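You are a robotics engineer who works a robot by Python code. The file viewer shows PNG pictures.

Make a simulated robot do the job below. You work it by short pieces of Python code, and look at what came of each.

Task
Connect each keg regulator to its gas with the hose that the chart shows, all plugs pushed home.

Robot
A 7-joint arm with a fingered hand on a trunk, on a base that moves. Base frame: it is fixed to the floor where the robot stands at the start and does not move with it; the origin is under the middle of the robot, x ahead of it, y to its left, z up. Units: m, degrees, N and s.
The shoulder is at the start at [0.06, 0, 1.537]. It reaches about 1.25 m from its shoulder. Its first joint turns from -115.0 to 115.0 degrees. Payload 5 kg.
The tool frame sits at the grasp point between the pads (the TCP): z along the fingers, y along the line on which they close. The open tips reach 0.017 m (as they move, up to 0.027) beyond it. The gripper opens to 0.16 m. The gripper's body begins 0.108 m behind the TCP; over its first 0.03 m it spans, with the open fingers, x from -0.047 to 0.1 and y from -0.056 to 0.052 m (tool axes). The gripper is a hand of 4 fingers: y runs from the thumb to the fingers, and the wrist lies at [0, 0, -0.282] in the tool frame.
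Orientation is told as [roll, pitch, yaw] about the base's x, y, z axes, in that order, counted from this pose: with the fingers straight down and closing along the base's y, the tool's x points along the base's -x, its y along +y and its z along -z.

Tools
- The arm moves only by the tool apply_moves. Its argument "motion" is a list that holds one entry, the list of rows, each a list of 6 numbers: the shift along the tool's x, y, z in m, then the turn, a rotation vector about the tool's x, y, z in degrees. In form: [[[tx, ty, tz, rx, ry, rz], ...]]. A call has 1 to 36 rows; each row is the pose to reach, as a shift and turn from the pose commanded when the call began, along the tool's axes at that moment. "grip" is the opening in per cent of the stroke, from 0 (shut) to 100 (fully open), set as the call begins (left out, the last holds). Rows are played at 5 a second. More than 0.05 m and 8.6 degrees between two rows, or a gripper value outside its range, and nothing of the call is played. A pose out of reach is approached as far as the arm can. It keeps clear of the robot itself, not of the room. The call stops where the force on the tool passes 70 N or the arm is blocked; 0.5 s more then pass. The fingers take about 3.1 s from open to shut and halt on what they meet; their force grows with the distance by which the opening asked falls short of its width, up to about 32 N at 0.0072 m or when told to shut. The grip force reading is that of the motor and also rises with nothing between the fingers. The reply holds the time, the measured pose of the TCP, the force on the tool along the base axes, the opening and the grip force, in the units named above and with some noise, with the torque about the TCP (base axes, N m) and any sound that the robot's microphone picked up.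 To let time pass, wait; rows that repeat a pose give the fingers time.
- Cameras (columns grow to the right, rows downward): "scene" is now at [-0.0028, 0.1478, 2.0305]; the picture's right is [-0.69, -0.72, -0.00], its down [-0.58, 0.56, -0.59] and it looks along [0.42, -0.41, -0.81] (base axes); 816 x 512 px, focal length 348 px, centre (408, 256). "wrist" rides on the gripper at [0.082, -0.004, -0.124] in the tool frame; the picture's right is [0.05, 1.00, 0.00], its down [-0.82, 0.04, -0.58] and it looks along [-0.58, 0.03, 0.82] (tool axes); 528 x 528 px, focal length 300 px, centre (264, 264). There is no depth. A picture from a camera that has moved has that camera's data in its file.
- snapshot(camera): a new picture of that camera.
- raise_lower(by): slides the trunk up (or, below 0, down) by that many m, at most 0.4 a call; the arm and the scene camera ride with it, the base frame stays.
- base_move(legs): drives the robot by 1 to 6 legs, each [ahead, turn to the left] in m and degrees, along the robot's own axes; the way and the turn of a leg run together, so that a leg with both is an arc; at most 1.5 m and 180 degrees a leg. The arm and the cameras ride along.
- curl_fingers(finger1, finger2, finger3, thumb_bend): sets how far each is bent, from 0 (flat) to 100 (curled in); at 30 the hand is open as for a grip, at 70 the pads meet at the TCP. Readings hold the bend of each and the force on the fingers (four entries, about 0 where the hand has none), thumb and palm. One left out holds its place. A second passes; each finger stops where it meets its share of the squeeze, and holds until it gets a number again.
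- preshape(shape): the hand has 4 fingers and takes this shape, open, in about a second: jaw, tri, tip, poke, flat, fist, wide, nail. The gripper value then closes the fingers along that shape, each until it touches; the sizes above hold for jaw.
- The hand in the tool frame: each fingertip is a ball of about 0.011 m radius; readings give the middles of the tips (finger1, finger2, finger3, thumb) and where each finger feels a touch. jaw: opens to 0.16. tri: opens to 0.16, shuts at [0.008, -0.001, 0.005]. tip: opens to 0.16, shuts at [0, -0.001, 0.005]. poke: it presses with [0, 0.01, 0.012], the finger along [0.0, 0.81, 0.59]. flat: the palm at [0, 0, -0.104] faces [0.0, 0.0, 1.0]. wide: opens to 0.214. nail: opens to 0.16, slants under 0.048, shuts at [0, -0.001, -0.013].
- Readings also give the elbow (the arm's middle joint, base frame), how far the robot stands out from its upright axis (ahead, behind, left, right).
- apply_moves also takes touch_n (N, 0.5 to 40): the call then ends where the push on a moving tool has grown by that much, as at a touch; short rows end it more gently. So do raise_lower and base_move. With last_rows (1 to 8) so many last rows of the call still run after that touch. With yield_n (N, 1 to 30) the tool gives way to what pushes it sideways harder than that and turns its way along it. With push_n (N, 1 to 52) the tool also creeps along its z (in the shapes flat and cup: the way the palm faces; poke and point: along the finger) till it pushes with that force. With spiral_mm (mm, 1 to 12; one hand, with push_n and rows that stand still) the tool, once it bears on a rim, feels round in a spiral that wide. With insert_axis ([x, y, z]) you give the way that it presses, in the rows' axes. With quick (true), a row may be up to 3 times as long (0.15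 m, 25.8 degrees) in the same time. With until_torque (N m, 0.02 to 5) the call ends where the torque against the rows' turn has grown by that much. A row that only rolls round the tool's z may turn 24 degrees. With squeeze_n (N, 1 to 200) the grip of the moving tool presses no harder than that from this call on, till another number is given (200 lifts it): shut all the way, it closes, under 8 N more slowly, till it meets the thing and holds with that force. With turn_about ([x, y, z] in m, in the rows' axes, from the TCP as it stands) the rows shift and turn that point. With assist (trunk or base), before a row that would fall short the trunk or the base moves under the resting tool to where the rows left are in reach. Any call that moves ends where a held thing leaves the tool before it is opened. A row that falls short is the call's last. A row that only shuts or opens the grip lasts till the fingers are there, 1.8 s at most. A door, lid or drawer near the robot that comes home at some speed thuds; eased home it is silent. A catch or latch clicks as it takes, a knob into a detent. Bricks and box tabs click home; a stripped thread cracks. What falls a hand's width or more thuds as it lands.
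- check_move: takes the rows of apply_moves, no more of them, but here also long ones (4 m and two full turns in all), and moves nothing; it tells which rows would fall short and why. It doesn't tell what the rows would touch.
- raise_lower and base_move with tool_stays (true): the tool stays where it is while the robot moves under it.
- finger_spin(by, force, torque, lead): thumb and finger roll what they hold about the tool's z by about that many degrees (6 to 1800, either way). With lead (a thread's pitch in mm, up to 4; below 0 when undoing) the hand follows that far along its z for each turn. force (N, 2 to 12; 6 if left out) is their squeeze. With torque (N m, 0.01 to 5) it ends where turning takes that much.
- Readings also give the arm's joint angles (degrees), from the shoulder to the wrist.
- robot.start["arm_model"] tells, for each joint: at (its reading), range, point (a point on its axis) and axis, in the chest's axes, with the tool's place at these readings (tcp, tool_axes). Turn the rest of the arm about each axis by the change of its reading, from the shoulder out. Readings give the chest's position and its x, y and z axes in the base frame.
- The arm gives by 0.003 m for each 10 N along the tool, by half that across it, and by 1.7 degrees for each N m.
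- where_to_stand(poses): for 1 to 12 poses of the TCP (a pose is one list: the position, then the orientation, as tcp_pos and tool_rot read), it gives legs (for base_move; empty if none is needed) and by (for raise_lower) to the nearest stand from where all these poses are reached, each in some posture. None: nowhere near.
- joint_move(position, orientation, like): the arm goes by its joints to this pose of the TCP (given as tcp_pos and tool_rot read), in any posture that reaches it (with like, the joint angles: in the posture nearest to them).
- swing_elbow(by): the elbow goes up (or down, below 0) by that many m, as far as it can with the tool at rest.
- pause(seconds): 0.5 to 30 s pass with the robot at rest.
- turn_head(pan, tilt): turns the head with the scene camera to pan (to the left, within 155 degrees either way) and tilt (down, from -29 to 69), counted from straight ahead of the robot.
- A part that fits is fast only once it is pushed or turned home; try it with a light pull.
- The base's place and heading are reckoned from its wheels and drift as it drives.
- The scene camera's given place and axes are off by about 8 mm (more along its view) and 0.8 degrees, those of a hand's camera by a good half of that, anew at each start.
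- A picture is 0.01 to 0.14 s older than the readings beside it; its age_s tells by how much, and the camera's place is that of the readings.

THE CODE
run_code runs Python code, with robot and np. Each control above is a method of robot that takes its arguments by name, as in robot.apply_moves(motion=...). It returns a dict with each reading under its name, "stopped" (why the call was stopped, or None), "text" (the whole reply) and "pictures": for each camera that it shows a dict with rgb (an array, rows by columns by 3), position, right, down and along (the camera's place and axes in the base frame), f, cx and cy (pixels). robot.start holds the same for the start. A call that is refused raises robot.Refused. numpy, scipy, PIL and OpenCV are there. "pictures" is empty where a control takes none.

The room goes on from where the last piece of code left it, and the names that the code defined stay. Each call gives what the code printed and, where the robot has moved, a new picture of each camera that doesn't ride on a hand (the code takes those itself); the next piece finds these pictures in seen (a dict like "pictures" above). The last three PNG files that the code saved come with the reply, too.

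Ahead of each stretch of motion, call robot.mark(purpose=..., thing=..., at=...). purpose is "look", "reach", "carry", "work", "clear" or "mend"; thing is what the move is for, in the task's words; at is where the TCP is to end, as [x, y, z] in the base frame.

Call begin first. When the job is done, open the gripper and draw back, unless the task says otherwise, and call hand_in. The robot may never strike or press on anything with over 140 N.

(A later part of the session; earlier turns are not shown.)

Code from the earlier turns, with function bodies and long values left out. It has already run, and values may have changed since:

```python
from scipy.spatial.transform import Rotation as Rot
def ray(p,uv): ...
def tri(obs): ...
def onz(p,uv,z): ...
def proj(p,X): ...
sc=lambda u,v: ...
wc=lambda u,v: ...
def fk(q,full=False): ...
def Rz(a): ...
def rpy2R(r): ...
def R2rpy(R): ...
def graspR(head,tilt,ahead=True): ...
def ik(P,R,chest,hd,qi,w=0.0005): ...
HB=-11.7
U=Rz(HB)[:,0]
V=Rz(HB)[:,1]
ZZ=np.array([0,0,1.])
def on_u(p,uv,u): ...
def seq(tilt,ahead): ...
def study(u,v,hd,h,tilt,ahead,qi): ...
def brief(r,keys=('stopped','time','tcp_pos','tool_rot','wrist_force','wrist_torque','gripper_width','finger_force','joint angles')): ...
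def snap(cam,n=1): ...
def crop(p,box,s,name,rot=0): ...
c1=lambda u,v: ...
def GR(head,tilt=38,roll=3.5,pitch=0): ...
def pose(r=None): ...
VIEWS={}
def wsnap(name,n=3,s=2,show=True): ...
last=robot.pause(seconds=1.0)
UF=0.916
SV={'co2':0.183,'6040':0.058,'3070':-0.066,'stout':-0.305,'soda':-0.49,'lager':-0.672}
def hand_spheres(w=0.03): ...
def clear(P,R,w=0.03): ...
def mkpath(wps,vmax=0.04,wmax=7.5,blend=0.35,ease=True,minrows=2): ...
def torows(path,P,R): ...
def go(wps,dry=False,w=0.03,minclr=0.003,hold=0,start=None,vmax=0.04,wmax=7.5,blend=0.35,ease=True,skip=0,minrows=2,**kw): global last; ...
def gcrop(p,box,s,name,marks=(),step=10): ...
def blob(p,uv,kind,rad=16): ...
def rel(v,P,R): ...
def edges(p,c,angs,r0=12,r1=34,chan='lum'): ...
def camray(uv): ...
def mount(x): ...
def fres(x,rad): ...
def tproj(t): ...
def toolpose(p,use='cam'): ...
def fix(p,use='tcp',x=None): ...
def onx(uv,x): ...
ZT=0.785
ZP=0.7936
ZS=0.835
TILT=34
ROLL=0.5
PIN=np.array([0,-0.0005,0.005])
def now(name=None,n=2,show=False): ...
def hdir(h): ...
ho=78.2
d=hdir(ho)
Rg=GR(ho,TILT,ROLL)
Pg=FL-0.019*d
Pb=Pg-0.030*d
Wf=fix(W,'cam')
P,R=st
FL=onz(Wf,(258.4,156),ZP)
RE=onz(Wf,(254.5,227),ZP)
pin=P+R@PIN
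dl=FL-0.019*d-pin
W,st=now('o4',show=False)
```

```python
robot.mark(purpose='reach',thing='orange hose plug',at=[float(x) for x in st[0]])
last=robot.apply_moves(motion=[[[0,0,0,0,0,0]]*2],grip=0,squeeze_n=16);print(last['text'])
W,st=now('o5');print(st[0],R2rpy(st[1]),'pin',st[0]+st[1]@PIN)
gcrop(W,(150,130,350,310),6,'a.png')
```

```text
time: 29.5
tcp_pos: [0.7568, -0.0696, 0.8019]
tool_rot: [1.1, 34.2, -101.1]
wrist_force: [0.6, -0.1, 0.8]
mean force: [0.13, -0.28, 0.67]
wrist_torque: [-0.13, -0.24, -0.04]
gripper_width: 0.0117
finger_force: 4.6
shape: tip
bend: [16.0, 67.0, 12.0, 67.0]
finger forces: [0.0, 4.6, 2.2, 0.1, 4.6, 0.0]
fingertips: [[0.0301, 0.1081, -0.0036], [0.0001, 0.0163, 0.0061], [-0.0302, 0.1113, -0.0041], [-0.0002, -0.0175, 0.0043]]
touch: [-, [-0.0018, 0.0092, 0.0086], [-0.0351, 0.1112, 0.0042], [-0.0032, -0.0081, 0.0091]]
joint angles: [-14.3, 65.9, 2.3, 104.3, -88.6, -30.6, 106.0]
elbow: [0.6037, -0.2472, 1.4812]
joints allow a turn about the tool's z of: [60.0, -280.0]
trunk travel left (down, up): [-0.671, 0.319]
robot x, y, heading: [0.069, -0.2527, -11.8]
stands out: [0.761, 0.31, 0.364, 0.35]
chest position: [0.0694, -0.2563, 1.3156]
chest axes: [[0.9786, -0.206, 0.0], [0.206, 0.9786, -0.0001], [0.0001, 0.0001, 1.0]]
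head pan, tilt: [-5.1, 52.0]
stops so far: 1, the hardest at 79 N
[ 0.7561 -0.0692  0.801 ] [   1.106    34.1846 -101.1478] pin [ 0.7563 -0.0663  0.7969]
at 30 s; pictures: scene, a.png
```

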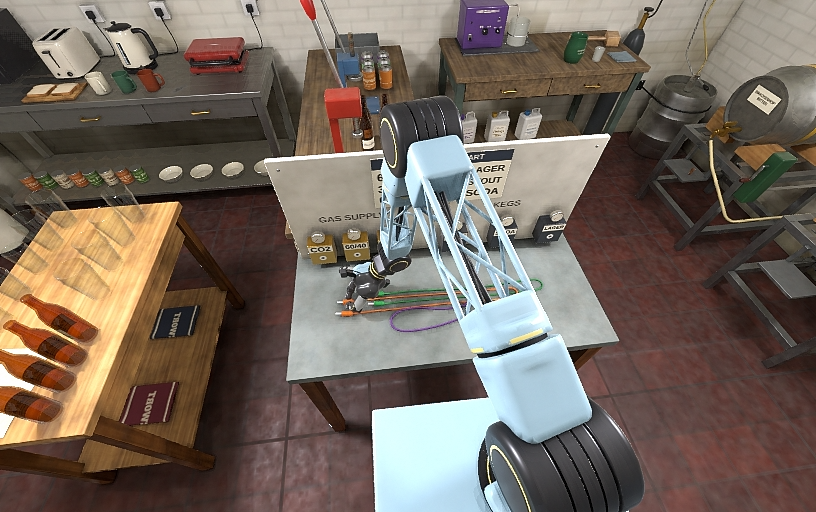

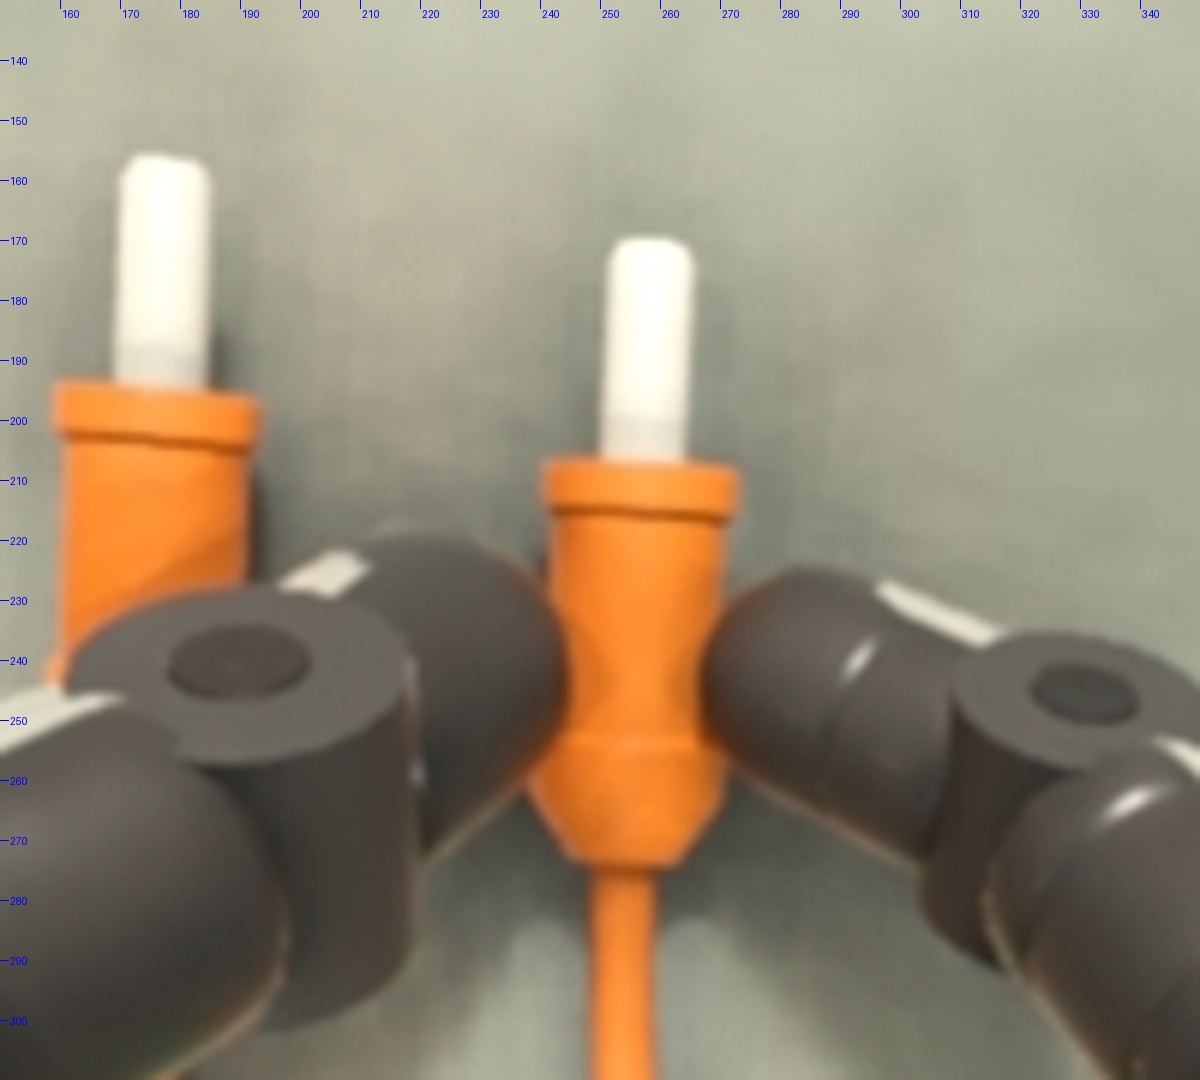

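```python
robot.mark(purpose='carry',thing='orange hose plug',at=[0.79,-0.67,0.84])
P,R=st
go([(P+0.03*ZZ,R)],start=st,vmax=0.007)
print(last['text'])
W,st=now('o6',show=True);print(st[0],R2rpy(st[1]),'pin',st[0]+st[1]@PIN)
gcrop(W,(150,130,350,310),6,'a.png')
```

```text
6 rows, clearance {'table': np.float64(0.0034), 'board/blocks': np.float64(0.0265)}
{'stopped': None, 'time': 31.0, 'tcp_pos': [0.7558, -0.0668, 0.8294], 'tool_rot': [0.6, 34.2, -101.5], 'wrist_force': [0.2, 0.1, -0.2], 'wrist_torque': [0.02, 0.0, -0.02], 'gripper_width': 0.011, 'finger_force': 5.1, 'joint angles': [-14.8, 62.8, 1.8, 106.0, -91.0, -31.2, 109.4]}
time: 31.0
tcp_pos: [0.7558, -0.0668, 0.8294]
tool_rot: [0.6, 34.2, -101.5]
wrist_force: [0.2, 0.1, -0.2]
wrist_torque: [0.02, 0.0, -0.02]
gripper_width: 0.011
finger_force: 5.1
shape: tip
bend: [7.0, 67.0, 12.0, 67.0]
finger forces: [0.0, 3.5, 0.1, 0.0, 3.4, 0.1]
fingertips: [[0.0299, 0.1175, -0.0074], [0.0001, 0.0163, 0.0061], [-0.0297, 0.1142, -0.0055], [-0.0002, -0.0175, 0.0043]]
touch: [-, [-0.0019, 0.0083, 0.0097], -, [-0.0029, -0.0091, 0.0095]]
joint angles: [-14.8, 62.8, 1.8, 106.0, -91.0, -31.2, 109.4]
elbow: [0.5913, -0.2433, 1.5044]
joints allow a turn about the tool's z of: [60.0, -330.0]
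trunk travel left (down, up): [-0.671, 0.319]
robot x, y, heading: [0.069, -0.2527, -11.8]
stands out: [0.766, 0.31, 0.364, 0.35]
chest position: [0.0694, -0.2562, 1.3156]
chest axes: [[0.9786, -0.2059, -0.0001], [0.2059, 0.9786, -0.0002], [0.0001, 0.0002, 1.0]]
head pan, tilt: [-5.1, 52.0]
stops so far: 1, the hardest at 79 N
[ 0.7554 -0.068   0.829 ] [   0.5585   34.2619 -101.4187] pin [ 0.7555 -0.0651  0.8249]
at 31 s; pictures: scene, w.png, a.png
```

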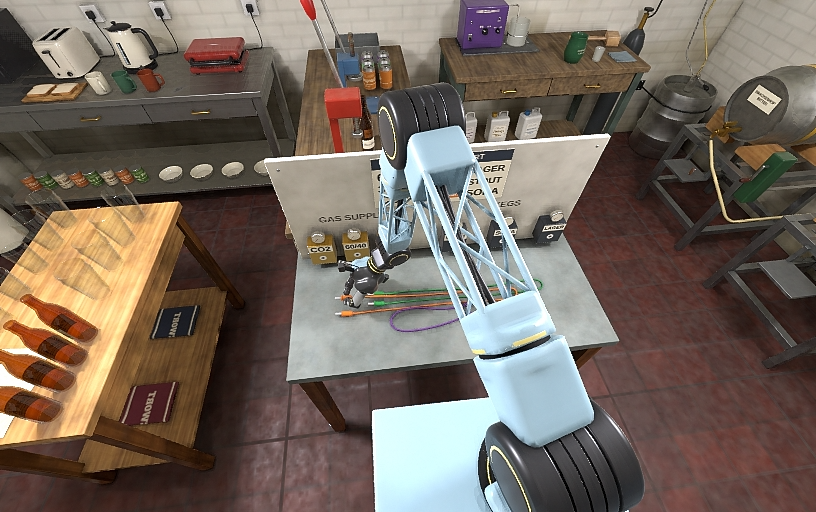

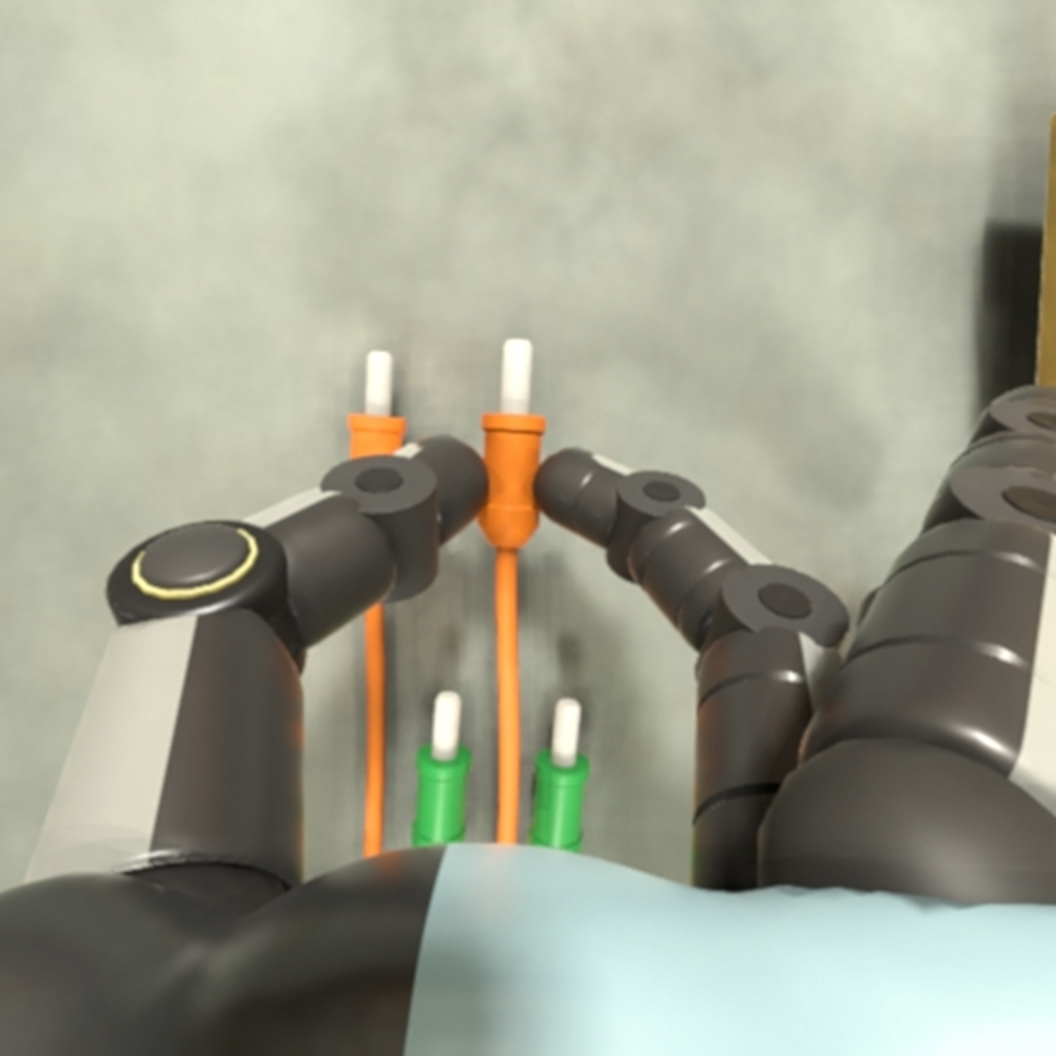

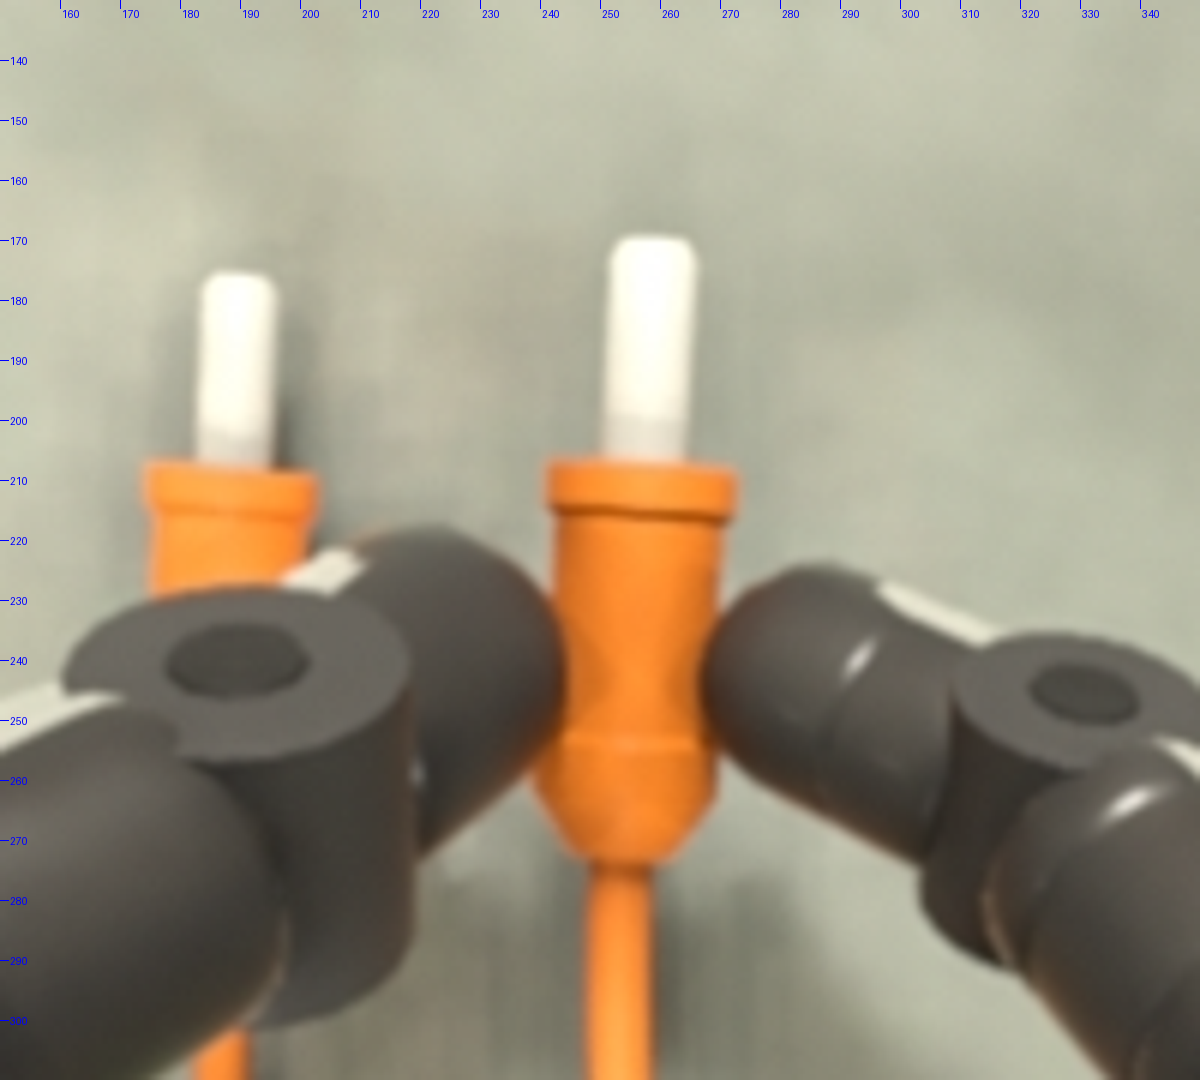

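```python
last=robot.apply_moves(motion=[[[0,0,0,0,0,0]]*2],grip=0,squeeze_n=32);print(last['text'])
W,st=now('o7');print(st[0],R2rpy(st[1]),'pin',st[0]+st[1]@PIN)
gcrop(W,(150,130,350,310),6,'a.png')
```

```text
time: 31.8
tcp_pos: [0.7559, -0.0669, 0.8292]
tool_rot: [0.6, 34.2, -101.5]
wrist_force: [-0.1, 0.9, 0.5]
mean force: [-0.03, 0.07, -0.04]
wrist_torque: [0.0, 0.02, -0.02]
gripper_width: 0.0119
finger_force: 5.5
shape: tip
bend: [8.0, 67.0, 9.0, 67.0]
finger forces: [0.0, 3.8, 0.0, 0.0, 3.7, 0.0]
fingertips: [[0.0301, 0.1151, -0.0069], [0.0001, 0.0163, 0.0061], [-0.0296, 0.116, -0.008], [-0.0002, -0.0175, 0.0043]]
touch: [-, [-0.0014, 0.0086, 0.009], -, [-0.003, -0.0089, 0.0089]]
joint angles: [-14.8, 62.8, 1.8, 105.9, -91.1, -31.2, 109.4]
elbow: [0.5913, -0.2433, 1.5044]
joints allow a turn about the tool's z of: [60.0, -330.0]
trunk travel left (down, up): [-0.671, 0.319]
robot x, y, heading: [0.069, -0.2527, -11.8]
stands out: [0.765, 0.31, 0.364, 0.35]
chest position: [0.0695, -0.2562, 1.3156]
chest axes: [[0.9786, -0.2059, -0.0001], [0.2059, 0.9786, -0.0002], [0.0002, 0.0002, 1.0]]
head pan, tilt: [-5.1, 52.0]
stops so far: 1, the hardest at 79 N
[ 0.7554 -0.068   0.829 ] [   0.5535   34.2733 -101.427 ] pin [ 0.7555 -0.0652  0.8249]
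at 32 s; pictures: scene, a.png
```

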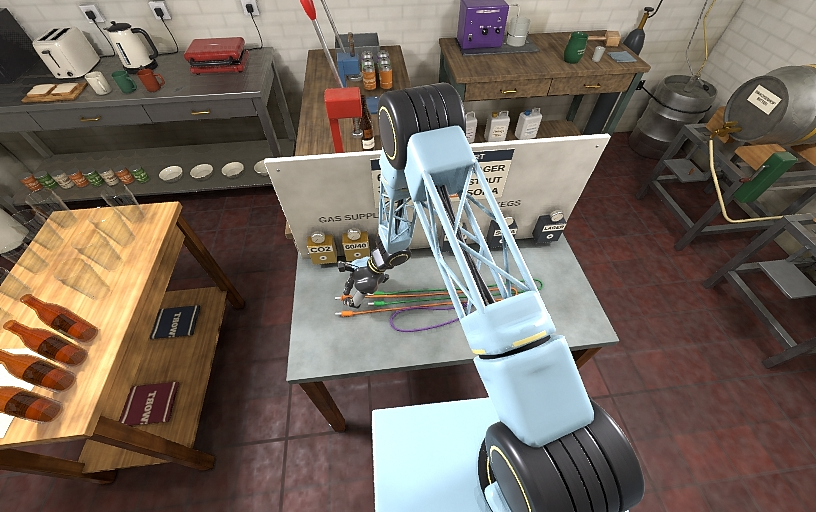

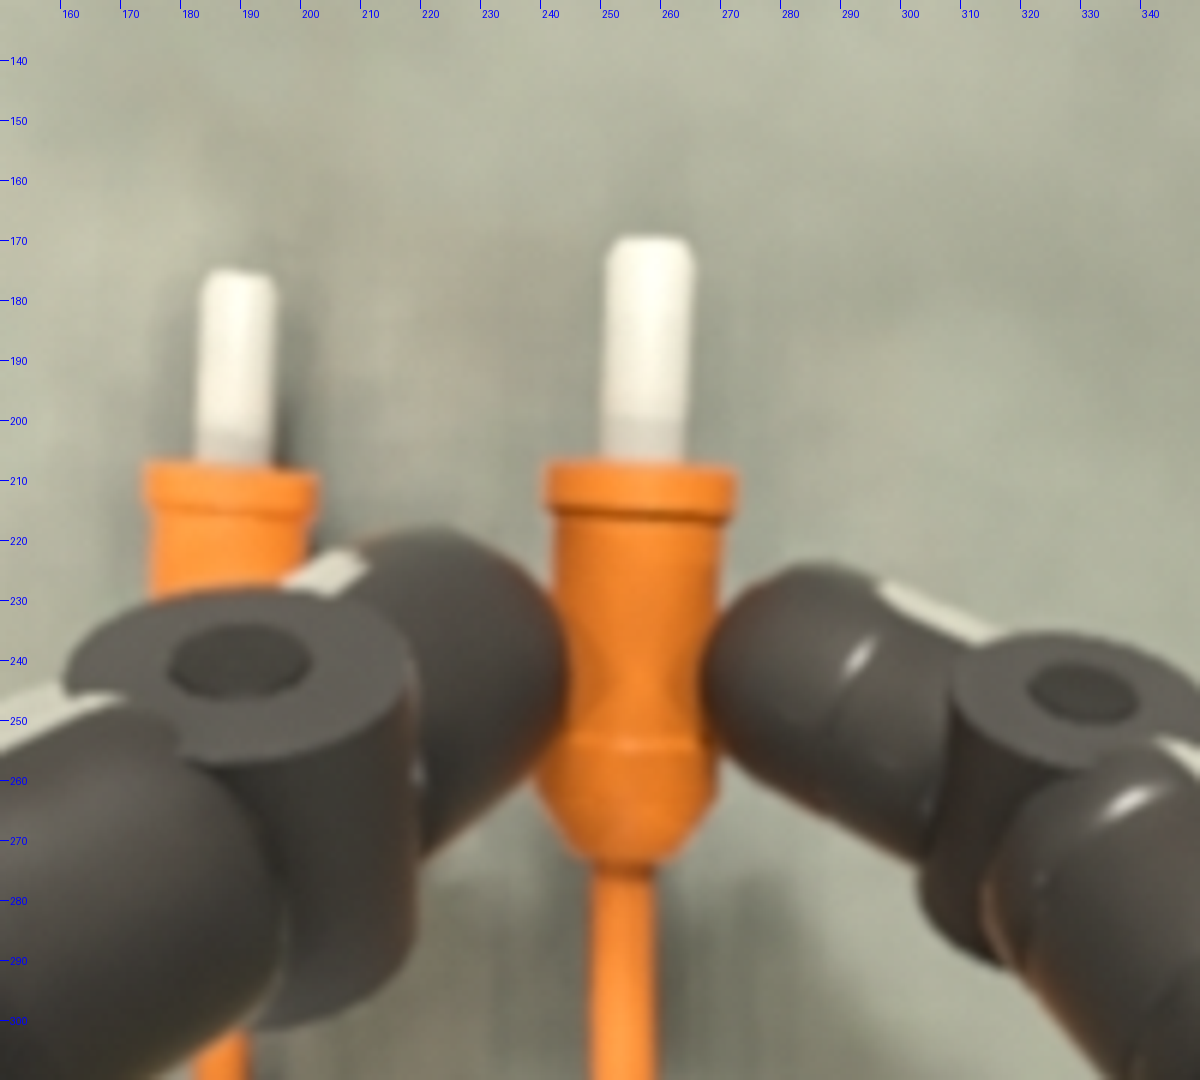

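```python
OBS={'ofar':{},'gfar':{},'gnear':{}}
G0={'ofar':np.array([0.7613,-0.0347,0.7939]),'gfar':np.array([0.7641,-0.1422,0.7933]),'gnear':np.array([0.7266,-0.1332,0.7936])}
for n in OBS:
    for v in ['c0','o1','o2','o3','o4','o6']:
        if n=='ofar' and v=='o6':continue
        uv=proj(fix(VIEWS[v],'cam'),G0[n]);b,ar=blob(VIEWS[v],uv,'white',24);OBS[n][v]=b;print(n,v,b,b-uv,round(ar))
for n,o in OBS.items():
    for use in('cam','tcp'):print(n,use,tri([(fix(VIEWS[v],use),uv) for v,uv in o.items()]))
for v,p_ in VIEWS.items():print(v,toolpose(p_)[0]-p_['P'],R2rpy(toolpose(p_)[1])-R2rpy(p_['R']))
```

```text
ofar c0 [123.1794 100.1858] [ 0.3406 -0.553 ] 174
ofar o1 [244.1333 211.5357] [-0.6112  0.1232] 204
ofar o2 [259.3213 141.1463] [ 1.4915 -0.1009] 343
ofar o3 [259.6864 135.8694] [ 2.9969 -0.6692] 419
ofar o4 [254.3931 186.2978] [0.5787 0.7129] 444
gfar c0 [207.5795 206.061 ] [ 0.2657 -0.2796] 181
gfar o1 [267.2523 350.017 ] [-0.2558  0.172 ] 210
gfar o2 [291.4678 322.1962] [ 1.7477 -0.8323] 383
gfar o3 [295.0141 332.2141] [3.8265 0.2403] 449
gfar o4 [289.4733 379.7843] [ 1.0667 -1.0366] 419
gfar o6 [283.3579 364.5577] [-0.9165  1.6896] 310
gnear c0 [163.5517 225.4458] [0.1386 0.0325] 177
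gnear o1 [216.5871 346.4605] [-0.1695  0.348 ] 238
gnear o2 [226.0229 317.8206] [ 1.7878 -0.0783] 389
gnear o3 [224.198 327.231] [3.4016 0.6293] 443
gnear o4 [218.5366 375.835 ] [0.8262 0.0006] 433
gnear o6 [223.0703 361.2858] [-1.128   2.8063] 329
ofar cam (array([ 0.7618, -0.0352,  0.795 ]), [0.0001, 0.0011, 0.0003, 0.0011, 0.0004])
ofar tcp (array([ 0.7621, -0.0378,  0.7999]), [0.0003, 0.0001, 0.0012, 0.0006, 0.0014])
gfar cam (array([ 0.7646, -0.1422,  0.794 ]), [0.0002, 0.0008, 0.0007, 0.0015, 0.0007, 0.0015])
gfar tcp (array([ 0.7649, -0.1424,  0.7947]), [0.0007, 0.0014, 0.0011, 0.0012, 0.0015, 0.0014])
gnear cam (array([ 0.7271, -0.1335,  0.7946]), [0.0003, 0.0006, 0.0007, 0.0014, 0.0006, 0.0016])
gnear tcp (array([ 0.7276, -0.1336,  0.7955]), [0.0011, 0.0014, 0.0013, 0.0013, 0.0014, 0.0015])
c0 [ 0.0001  0.     -0.0018] [ 0.0294  0.0776 -0.0006]
o1 [-0.0013  0.0021  0.0001] [-0.1727 -0.1702 -0.1476]
o2 [-0.001   0.0013  0.0004] [-0.0536  0.0709  0.168 ]
o3 [-0.0002  0.0005  0.0011] [-0.0313  0.0089  0.0616]
o4 [0.0004 0.0001 0.0008] [-0.0255  0.0381  0.0942]
o5 [-0.0007  0.0004 -0.0009] [ 0.006  -0.0154 -0.0478]
o6 [-0.0004 -0.0012 -0.0004] [-0.0415  0.0619  0.0813]
o7 [-0.0005 -0.0011 -0.0002] [-0.0465  0.0733  0.073 ]
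at 32 s; pictures: none, as the robot has not moved
```

```python
ZP=0.7942
def avgpose(p):
    P,R=toolpose(p);return (P+p['P'])/2,Rot.from_matrix([R,p['R']]).mean().as_matrix()
_tp=toolpose
def toolpose(p,use='cam'):
    if use=='avg':
        P,R=_tp(p,'cam');return (P+p['P'])/2,Rot.from_matrix([R,p['R']]).mean().as_matrix()
    return _tp(p,use)
def plug_in_tool(p,uvtip,uvrear,z=None):
    f_=fix(p,'avg');P,R=toolpose(p,'avg')
    a=R.T@(onz(f_,uvtip,z or ZP)-P);b=R.T@(onz(f_,uvrear,z or ZP)-P)
    return a,(a-b)/np.linalg.norm(a-b),np.linalg.norm(a-b)
TIPt,AXt,L=plug_in_tool(VIEWS['o5'],(258.6,169.5),(253.9,274));print(TIPt,AXt,L)
def Rins(roll,head=None,pitch=0):
    R=GR(HB if head is None else head,TILT,roll)
    tgt=hdir(HB if head is None else head)*np.cos(np.radians(pitch))+ZZ*np.sin(np.radians(pitch))
    a=R@AXt;ax=np.cross(a,tgt)
    return Rot.from_rotvec(ax/max(np.linalg.norm(ax),1e-9)*np.arcsin(np.linalg.norm(ax))).as_matrix()@R
def uvz(u,v,z):return u*U+v*V+z*ZZ
def UVZ(X):return np.array([X@U,X@V,X[2]])
def attip(X,R):return (X-R@TIPt,R)
P,R=st;print(UVZ(P))
Ri=Rins(15)
wps=[(uvz(0.752,0.06,0.895),GR(62,TILT,2)),(uvz(0.785,-0.14,0.915),GR(15,TILT,8)),(uvz(0.80,-0.38,0.90),GR(-5,TILT,13)),attip(uvz(UF-0.085,-0.49,ZS+0.02),Ri)]
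for p_,r_ in go(wps,start=st,dry=True,vmax=0.03,wmax=6):print(UVZ(p_),clear(p_,r_))
```

```text
[0.0314 0.0004 0.0302] [ 0.8272 -0.0101  0.5619] 0.05632945580245656
[0.7535 0.0866 0.829 ]
25 rows, clearance {'table': np.float64(0.0395), 'board/blocks': np.float64(0.0284)}
every row is in reach
fingertips at the last pose, as now bent (base frame): [[0.671, -0.745, 0.914], [0.673, -0.654, 0.862], [0.62, -0.744, 0.883], [0.679, -0.621, 0.855]]
[0.7532 0.0819 0.8406] {'table': np.float64(0.03952213118478755), 'board/blocks': np.float64(0.0283871203900229)}
[0.7527 0.0726 0.8637] {'table': np.float64(0.06292023981853424), 'board/blocks': np.float64(0.028652504241029175)}
[0.7534 0.0575 0.8848] {'table': np.float64(0.08421200542419728), 'board/blocks': np.float64(0.03047934031228641)}
[0.7561 0.0375 0.8935] {'table': np.float64(0.09300443488409472), 'board/blocks': np.float64(0.03339368153566093)}
[0.7587 0.0201 0.8977] {'table': np.float64(0.09689088842454309), 'board/blocks': np.float64(0.03765814953371438)}
[ 0.7621 -0.0009  0.901 ] {'table': np.float64(0.09980782041282145), 'board/blocks': np.float64(0.037619143271370295)}
[ 0.766  -0.0248  0.9035] {'table': np.float64(0.10194043303871604), 'board/blocks': np.float64(0.039126173057456595)}
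[ 0.77   -0.049   0.9059] {'table': np.float64(0.10400155319521966), 'board/blocks': np.float64(0.045345606510607386)}
[ 0.774  -0.0733  0.9083] {'table': np.float64(0.10606112444431538), 'board/blocks': np.float64(0.06308330445050246)}
[ 0.7777 -0.098   0.9103] {'table': np.float64(0.10767092386107115), 'board/blocks': np.float64(0.08781449932752665)}
[ 0.7811 -0.1236  0.9115] {'table': np.float64(0.10856074831687347), 'board/blocks': np.float64(0.07770518695365303)}
[ 0.7842 -0.1504  0.912 ] {'table': np.float64(0.1087352918414456), 'board/blocks': np.float64(0.06688829405862533)}
[ 0.7869 -0.179   0.9117] {'table': np.float64(0.10815008340967726), 'board/blocks': np.float64(0.06286628484842939)}
[ 0.7892 -0.2075  0.9107] {'table': np.float64(0.10681637196850159), 'board/blocks': np.float64(0.06510569103895582)}
[ 0.791  -0.2361  0.909 ] {'table': np.float64(0.10485841734267166), 'board/blocks': np.float64(0.0681738480757072)}
[ 0.7928 -0.2647  0.9072] {'table': np.float64(0.10279193098738527), 'board/blocks': np.float64(0.0791978873284749)}
[ 0.7946 -0.2932  0.9054] {'table': np.float64(0.10072739522905473), 'board/blocks': np.float64(0.09102320495858016)}
[ 0.7962 -0.3218  0.9034] {'table': np.float64(0.09837057135641782), 'board/blocks': np.float64(0.08226539929074465)}
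[ 0.7973 -0.3503  0.9004] {'table': np.float64(0.09513888325311538), 'board/blocks': np.float64(0.08088086458222592)}
[ 0.7977 -0.3786  0.8963] {'table': np.float64(0.09070468154849011), 'board/blocks': np.float64(0.08530768077980201)}
[ 0.7968 -0.4066  0.8901] {'table': np.float64(0.0843308077193854), 'board/blocks': np.float64(0.08900137286527457)}
[ 0.794  -0.4336  0.8809] {'table': np.float64(0.07494621876173092), 'board/blocks': np.float64(0.0930159841187199)}
[ 0.7911 -0.4605  0.8714] {'table': np.float64(0.06516350398689465), 'board/blocks': np.float64(0.1028391866992847)}
[ 0.789  -0.4793  0.8647] {'table': np.float64(0.05831728491434608), 'board/blocks': np.float64(0.10566352467867415)}
[ 0.7881 -0.4873  0.8618] {'table': np.float64(0.05538363886620447), 'board/blocks': np.float64(0.10496770239249424)}
at 32 s; pictures: scene
```

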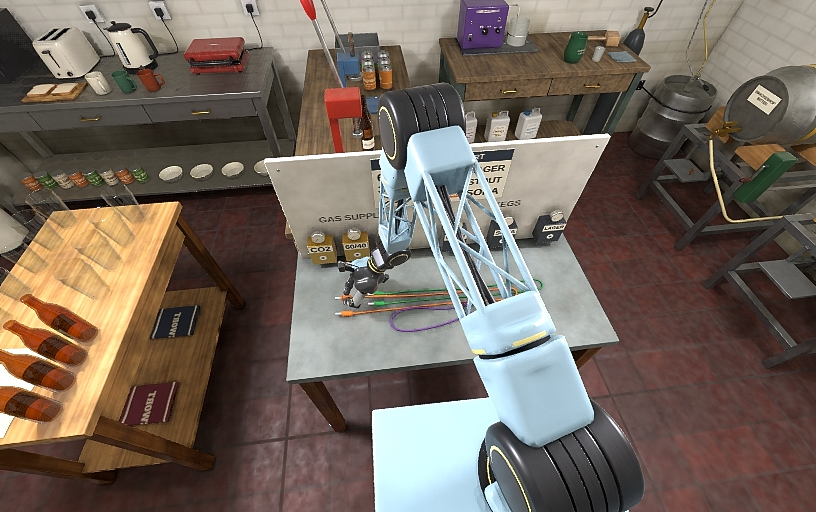

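```python
robot.mark(purpose='carry',thing='orange hose plug to SODA regulator',at=[float(x) for x in attip(uvz(UF,-0.49,ZS),Ri)[0]])
go(wps,start=st,vmax=0.03,wmax=6,hold=1)
print(last['finger forces'],last['fingertips'],last.get('touch'))
W,st=now('s1',3,show=True);print(UVZ(st[0]),R2rpy(st[1]))
gcrop(W,(150,0,350,310),4,'a.png')
```

```text
26 rows, clearance {'table': np.float64(0.0395), 'board/blocks': np.float64(0.0284)}
{'stopped': 'stopped in row 5: the held thing left the tool; the commanded pose is now the measured one', 'time': 33.5, 'tcp_pos': [0.7507, -0.0986, 0.8817], 'tool_rot': [2.3, 33.8, -114.7], 'wrist_force': [-0.1, 0.0, -0.8], 'wrist_torque': [0.0, 0.01, -0.04], 'gripper_width': 0.0, 'finger_force': 10.9, 'joint angles': [-12.7, 55.2, 2.9, 116.0, -70.3, -27.9, 99.9]}
[0.0, 0.0, 0.0, 0.0, 0.0, 0.1] [[0.03, 0.1194, -0.0095], [0.0, 0.0098, 0.0064], [-0.0297, 0.1249, -0.0154], [0.0, -0.0115, 0.0043]] None
[0.7543 0.057  0.882 ] [   2.3897   33.7535 -114.6749]
at 34 s; pictures: scene, w.png, a.png
```

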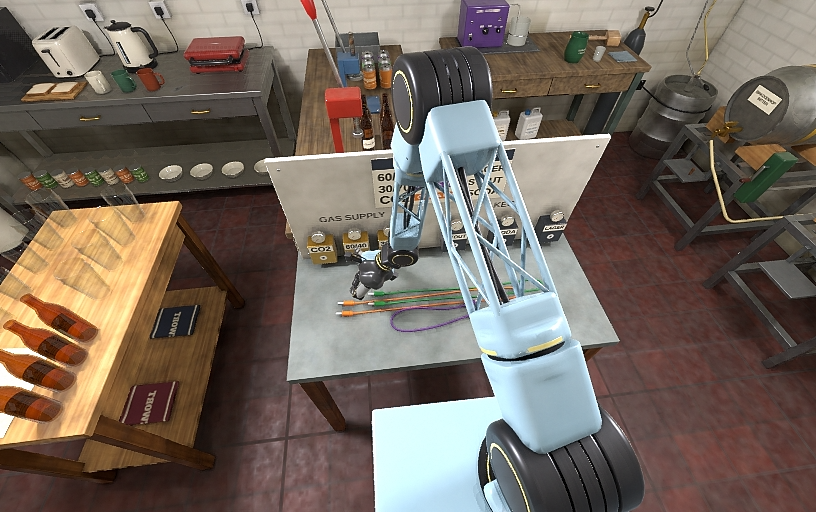

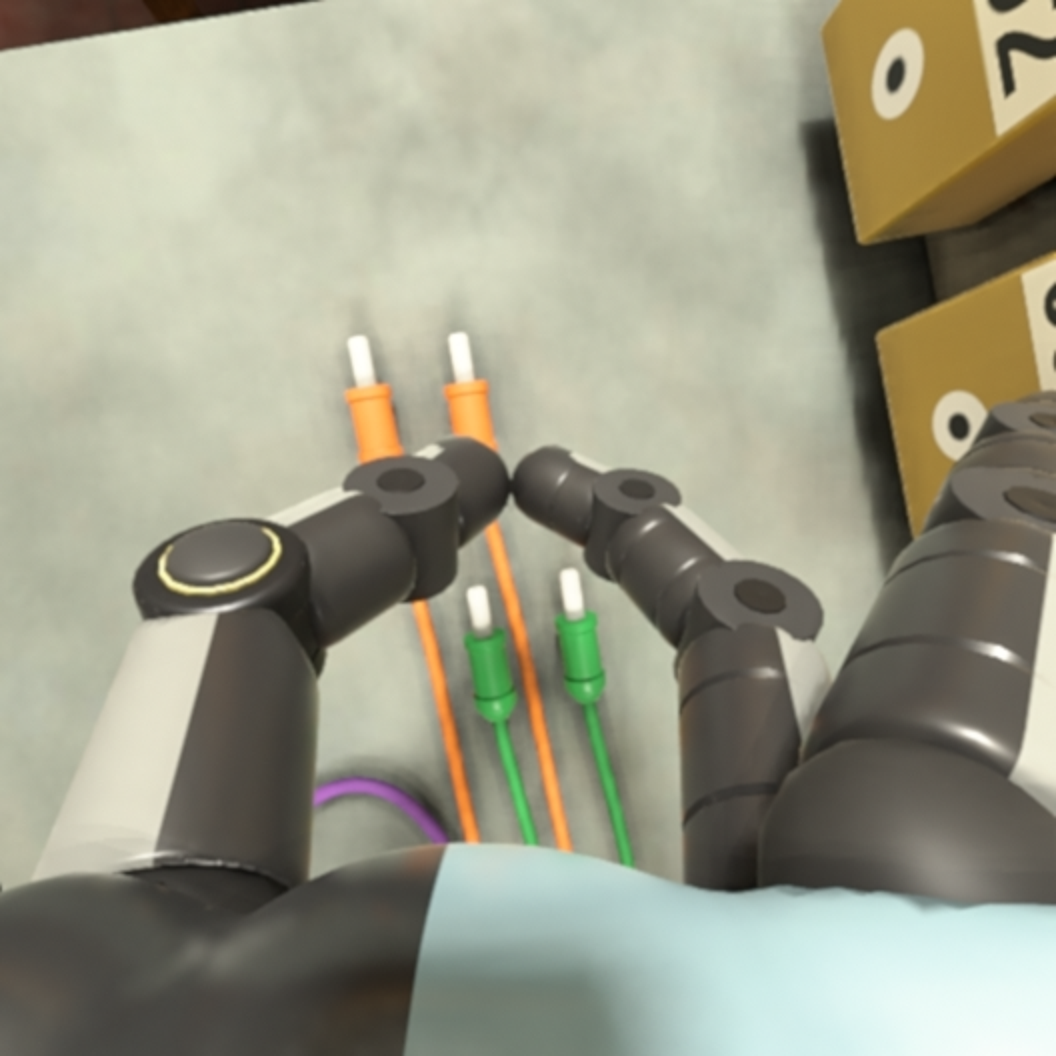

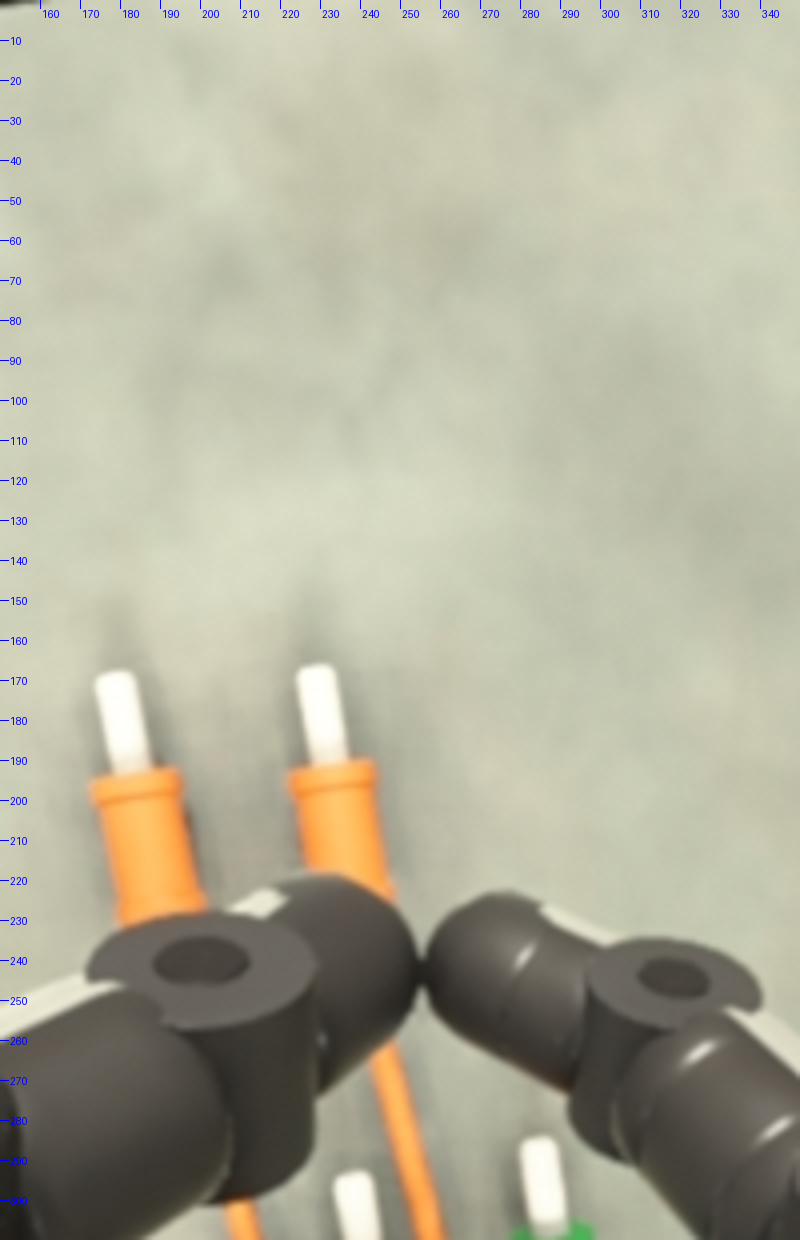

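```python
Wf=fix(W,'avg')
A=onz(Wf,(228.7,166),ZP);B=onz(Wf,(232.8,191),ZP);print('ofar',UVZ(A),UVZ(B),np.degrees(np.arctan2(*(A-B)[[1,0]])))
A2=onz(Wf,(178.6,167.5),ZP);B2=onz(Wf,(183.8,193.5),ZP);print('onear',UVZ(A2),UVZ(B2))
print(blob(W,(448,37),'dark',12),blob(W,(479,213),'dark',12))
print('co2',tri([(Wf,blob(W,(448,37),'dark',12)[0]),(fix(VIEWS['o1'],'avg'),(484.9,140.9))]))
print('6040',tri([(Wf,blob(W,(479,213),'dark',12)[0]),(fix(VIEWS['c0'],'avg'),(359.8,54.8))]))
ho=78.;d=hdir(ho);FL=B
robot.mark(purpose='mend',thing='orange hose plug',at=[float(x) for x in FL-0.019*d])
last=robot.preshape(shape='nail');print(last['text'])
Rg=GR(ho,22,0)
st=pose()
go([(FL-0.045*d+0.04*ZZ,Rg)],start=st,vmax=0.005,wmax=1.5,grip=17)
print(last['text'])
W,st=now('n1',3,show=True)
```

```text
ofar [0.7502 0.1263 0.7942] [0.7496 0.1063 0.7942] 76.39214322671411
onear [0.7112 0.1321 0.7942] [0.7111 0.1113 0.7942]
(array([447.8516,  37.6766]), np.float64(105.02777777777777)) (array([479.5761, 213.4451]), np.float64(96.66666666666667))
co2 (array([ 0.9317, -0.015 ,  0.8337]), [0.0005, 0.0005])
6040 (array([ 0.9048, -0.1349,  0.8391]), [0.0007, 0.0007])
time: 34.4
tcp_pos: [0.7498, -0.0994, 0.8837]
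tool_rot: [2.3, 33.9, -114.7]
wrist_force: [0.1, -0.9, -0.9]
wrist_torque: [0.0, 0.0, 0.0]
gripper_width: 0.16
finger_force: 0.0
shape: nail
bend: [3.0, 33.0, 2.0, 31.0]
finger forces: [0.0, 0.1, 0.1, 0.0, 0.0, 0.0]
fingertips: [[0.0303, 0.1218, -0.0122], [0.0, 0.0825, 0.0092], [-0.0297, 0.1249, -0.0154], [0.0, -0.0849, 0.0078]]
joint angles: [-12.7, 55.2, 2.9, 116.0, -70.3, -27.9, 99.9]
elbow: [0.5646, -0.2604, 1.5666]
trunk travel left (down, up): [-0.671, 0.319]
robot x, y, heading: [0.069, -0.2527, -11.8]
stands out: [0.772, 0.31, 0.35, 0.35]
chest position: [0.0692, -0.2563, 1.3184]
chest axes: [[0.9786, -0.2059, -0.0001], [0.2059, 0.9786, -0.0001], [0.0001, 0.0001, 1.0]]
head pan, tilt: [-5.1, 52.0]
stops so far: 1, the hardest at 79 N
14 rows, clearance {'table': np.float64(0.0322), 'board/blocks': np.float64(0.0282)}
{'stopped': None, 'time': 37.7, 'tcp_pos': [0.7467, -0.0922, 0.8352], 'tool_rot': [0.0, 22.0, -102.2], 'wrist_force': [0.1, -0.5, 0.3], 'wrist_torque': [-0.01, 0.0, 0.0], 'gripper_width': 0.0273, 'finger_force': 0.1, 'joint angles': [-21.1, 59.5, -2.7, 107.0, -103.2, -23.6, 126.1]}
time: 37.7
tcp_pos: [0.7467, -0.0922, 0.8352]
tool_rot: [0.0, 22.0, -102.2]
wrist_force: [0.1, -0.5, 0.3]
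wrist_torque: [-0.01, 0.0, 0.0]
gripper_width: 0.0273
finger_force: 0.1
shape: nail
bend: [5.0, 70.0, 3.0, 53.0]
finger forces: [0.0, 0.1, 0.1, 0.0, 0.0, 0.0]
fingertips: [[0.0299, 0.1196, -0.0094], [0.0001, 0.0206, -0.0133], [-0.0305, 0.1231, -0.0132], [0.0001, -0.0268, -0.014]]
joint angles: [-21.1, 59.5, -2.7, 107.0, -103.2, -23.6, 126.1]
elbow: [0.5756, -0.1999, 1.5353]
joints allow a turn about the tool's z of: [50.0, -340.0]
trunk travel left (down, up): [-0.671, 0.319]
robot x, y, heading: [0.069, -0.2527, -11.8]
stands out: [0.768, 0.31, 0.35, 0.35]
chest position: [0.0692, -0.256, 1.3184]
chest axes: [[0.9786, -0.2059, 0.0], [0.2059, 0.9786, -0.0003], [0.0001, 0.0003, 1.0]]
head pan, tilt: [-5.1, 52.0]
stops so far: 1, the hardest at 79 N
at 38 s; pictures: scene, w.png
```

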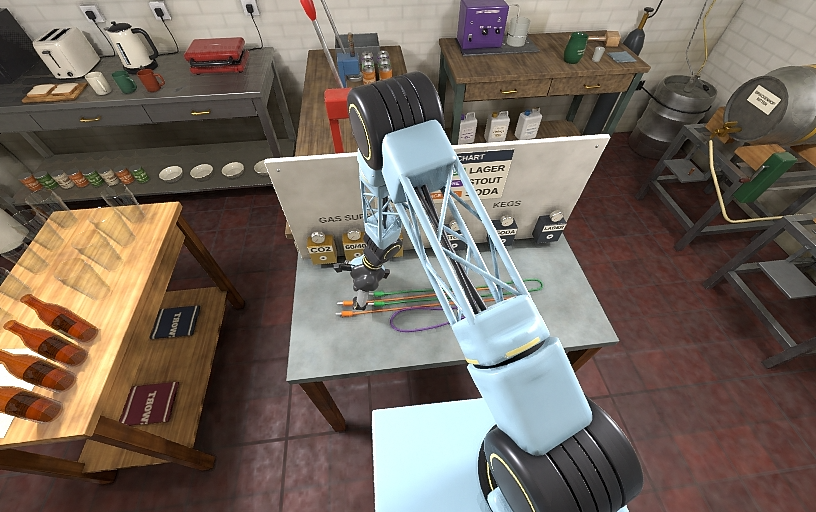

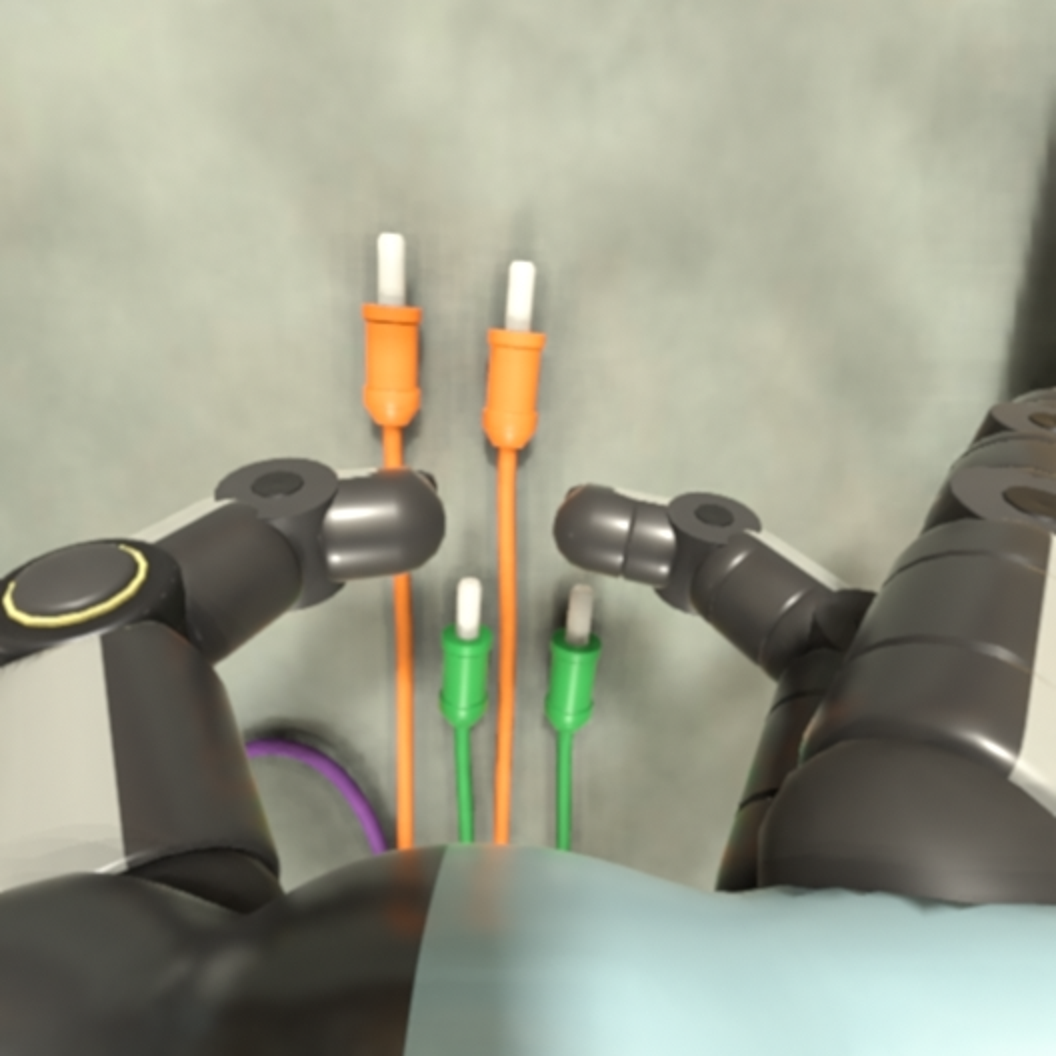

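```python
gcrop(W,(100,210,400,320),6,'a.png')
for n,uv,x in [('f2 dip',(357,258),.0115),('th ip',(139,242),.0145),('th mp',(37,291),.017)]:
    print(n,onx(uv,x))
print(tproj(last['fingertips'][1]),tproj(last['fingertips'][3]))
S=snap('scene',4);crop(S,(320,230,420,330),10,'b.png')
```

```text
f2 dip [ 0.0115  0.0463 -0.0207]
th ip [ 0.0145 -0.0481 -0.0224]
th mp [ 0.017  -0.0672 -0.0587]
[294.8585 265.8951] [195.8629 261.2771]
at 38 s; pictures: a.png, b.png
```

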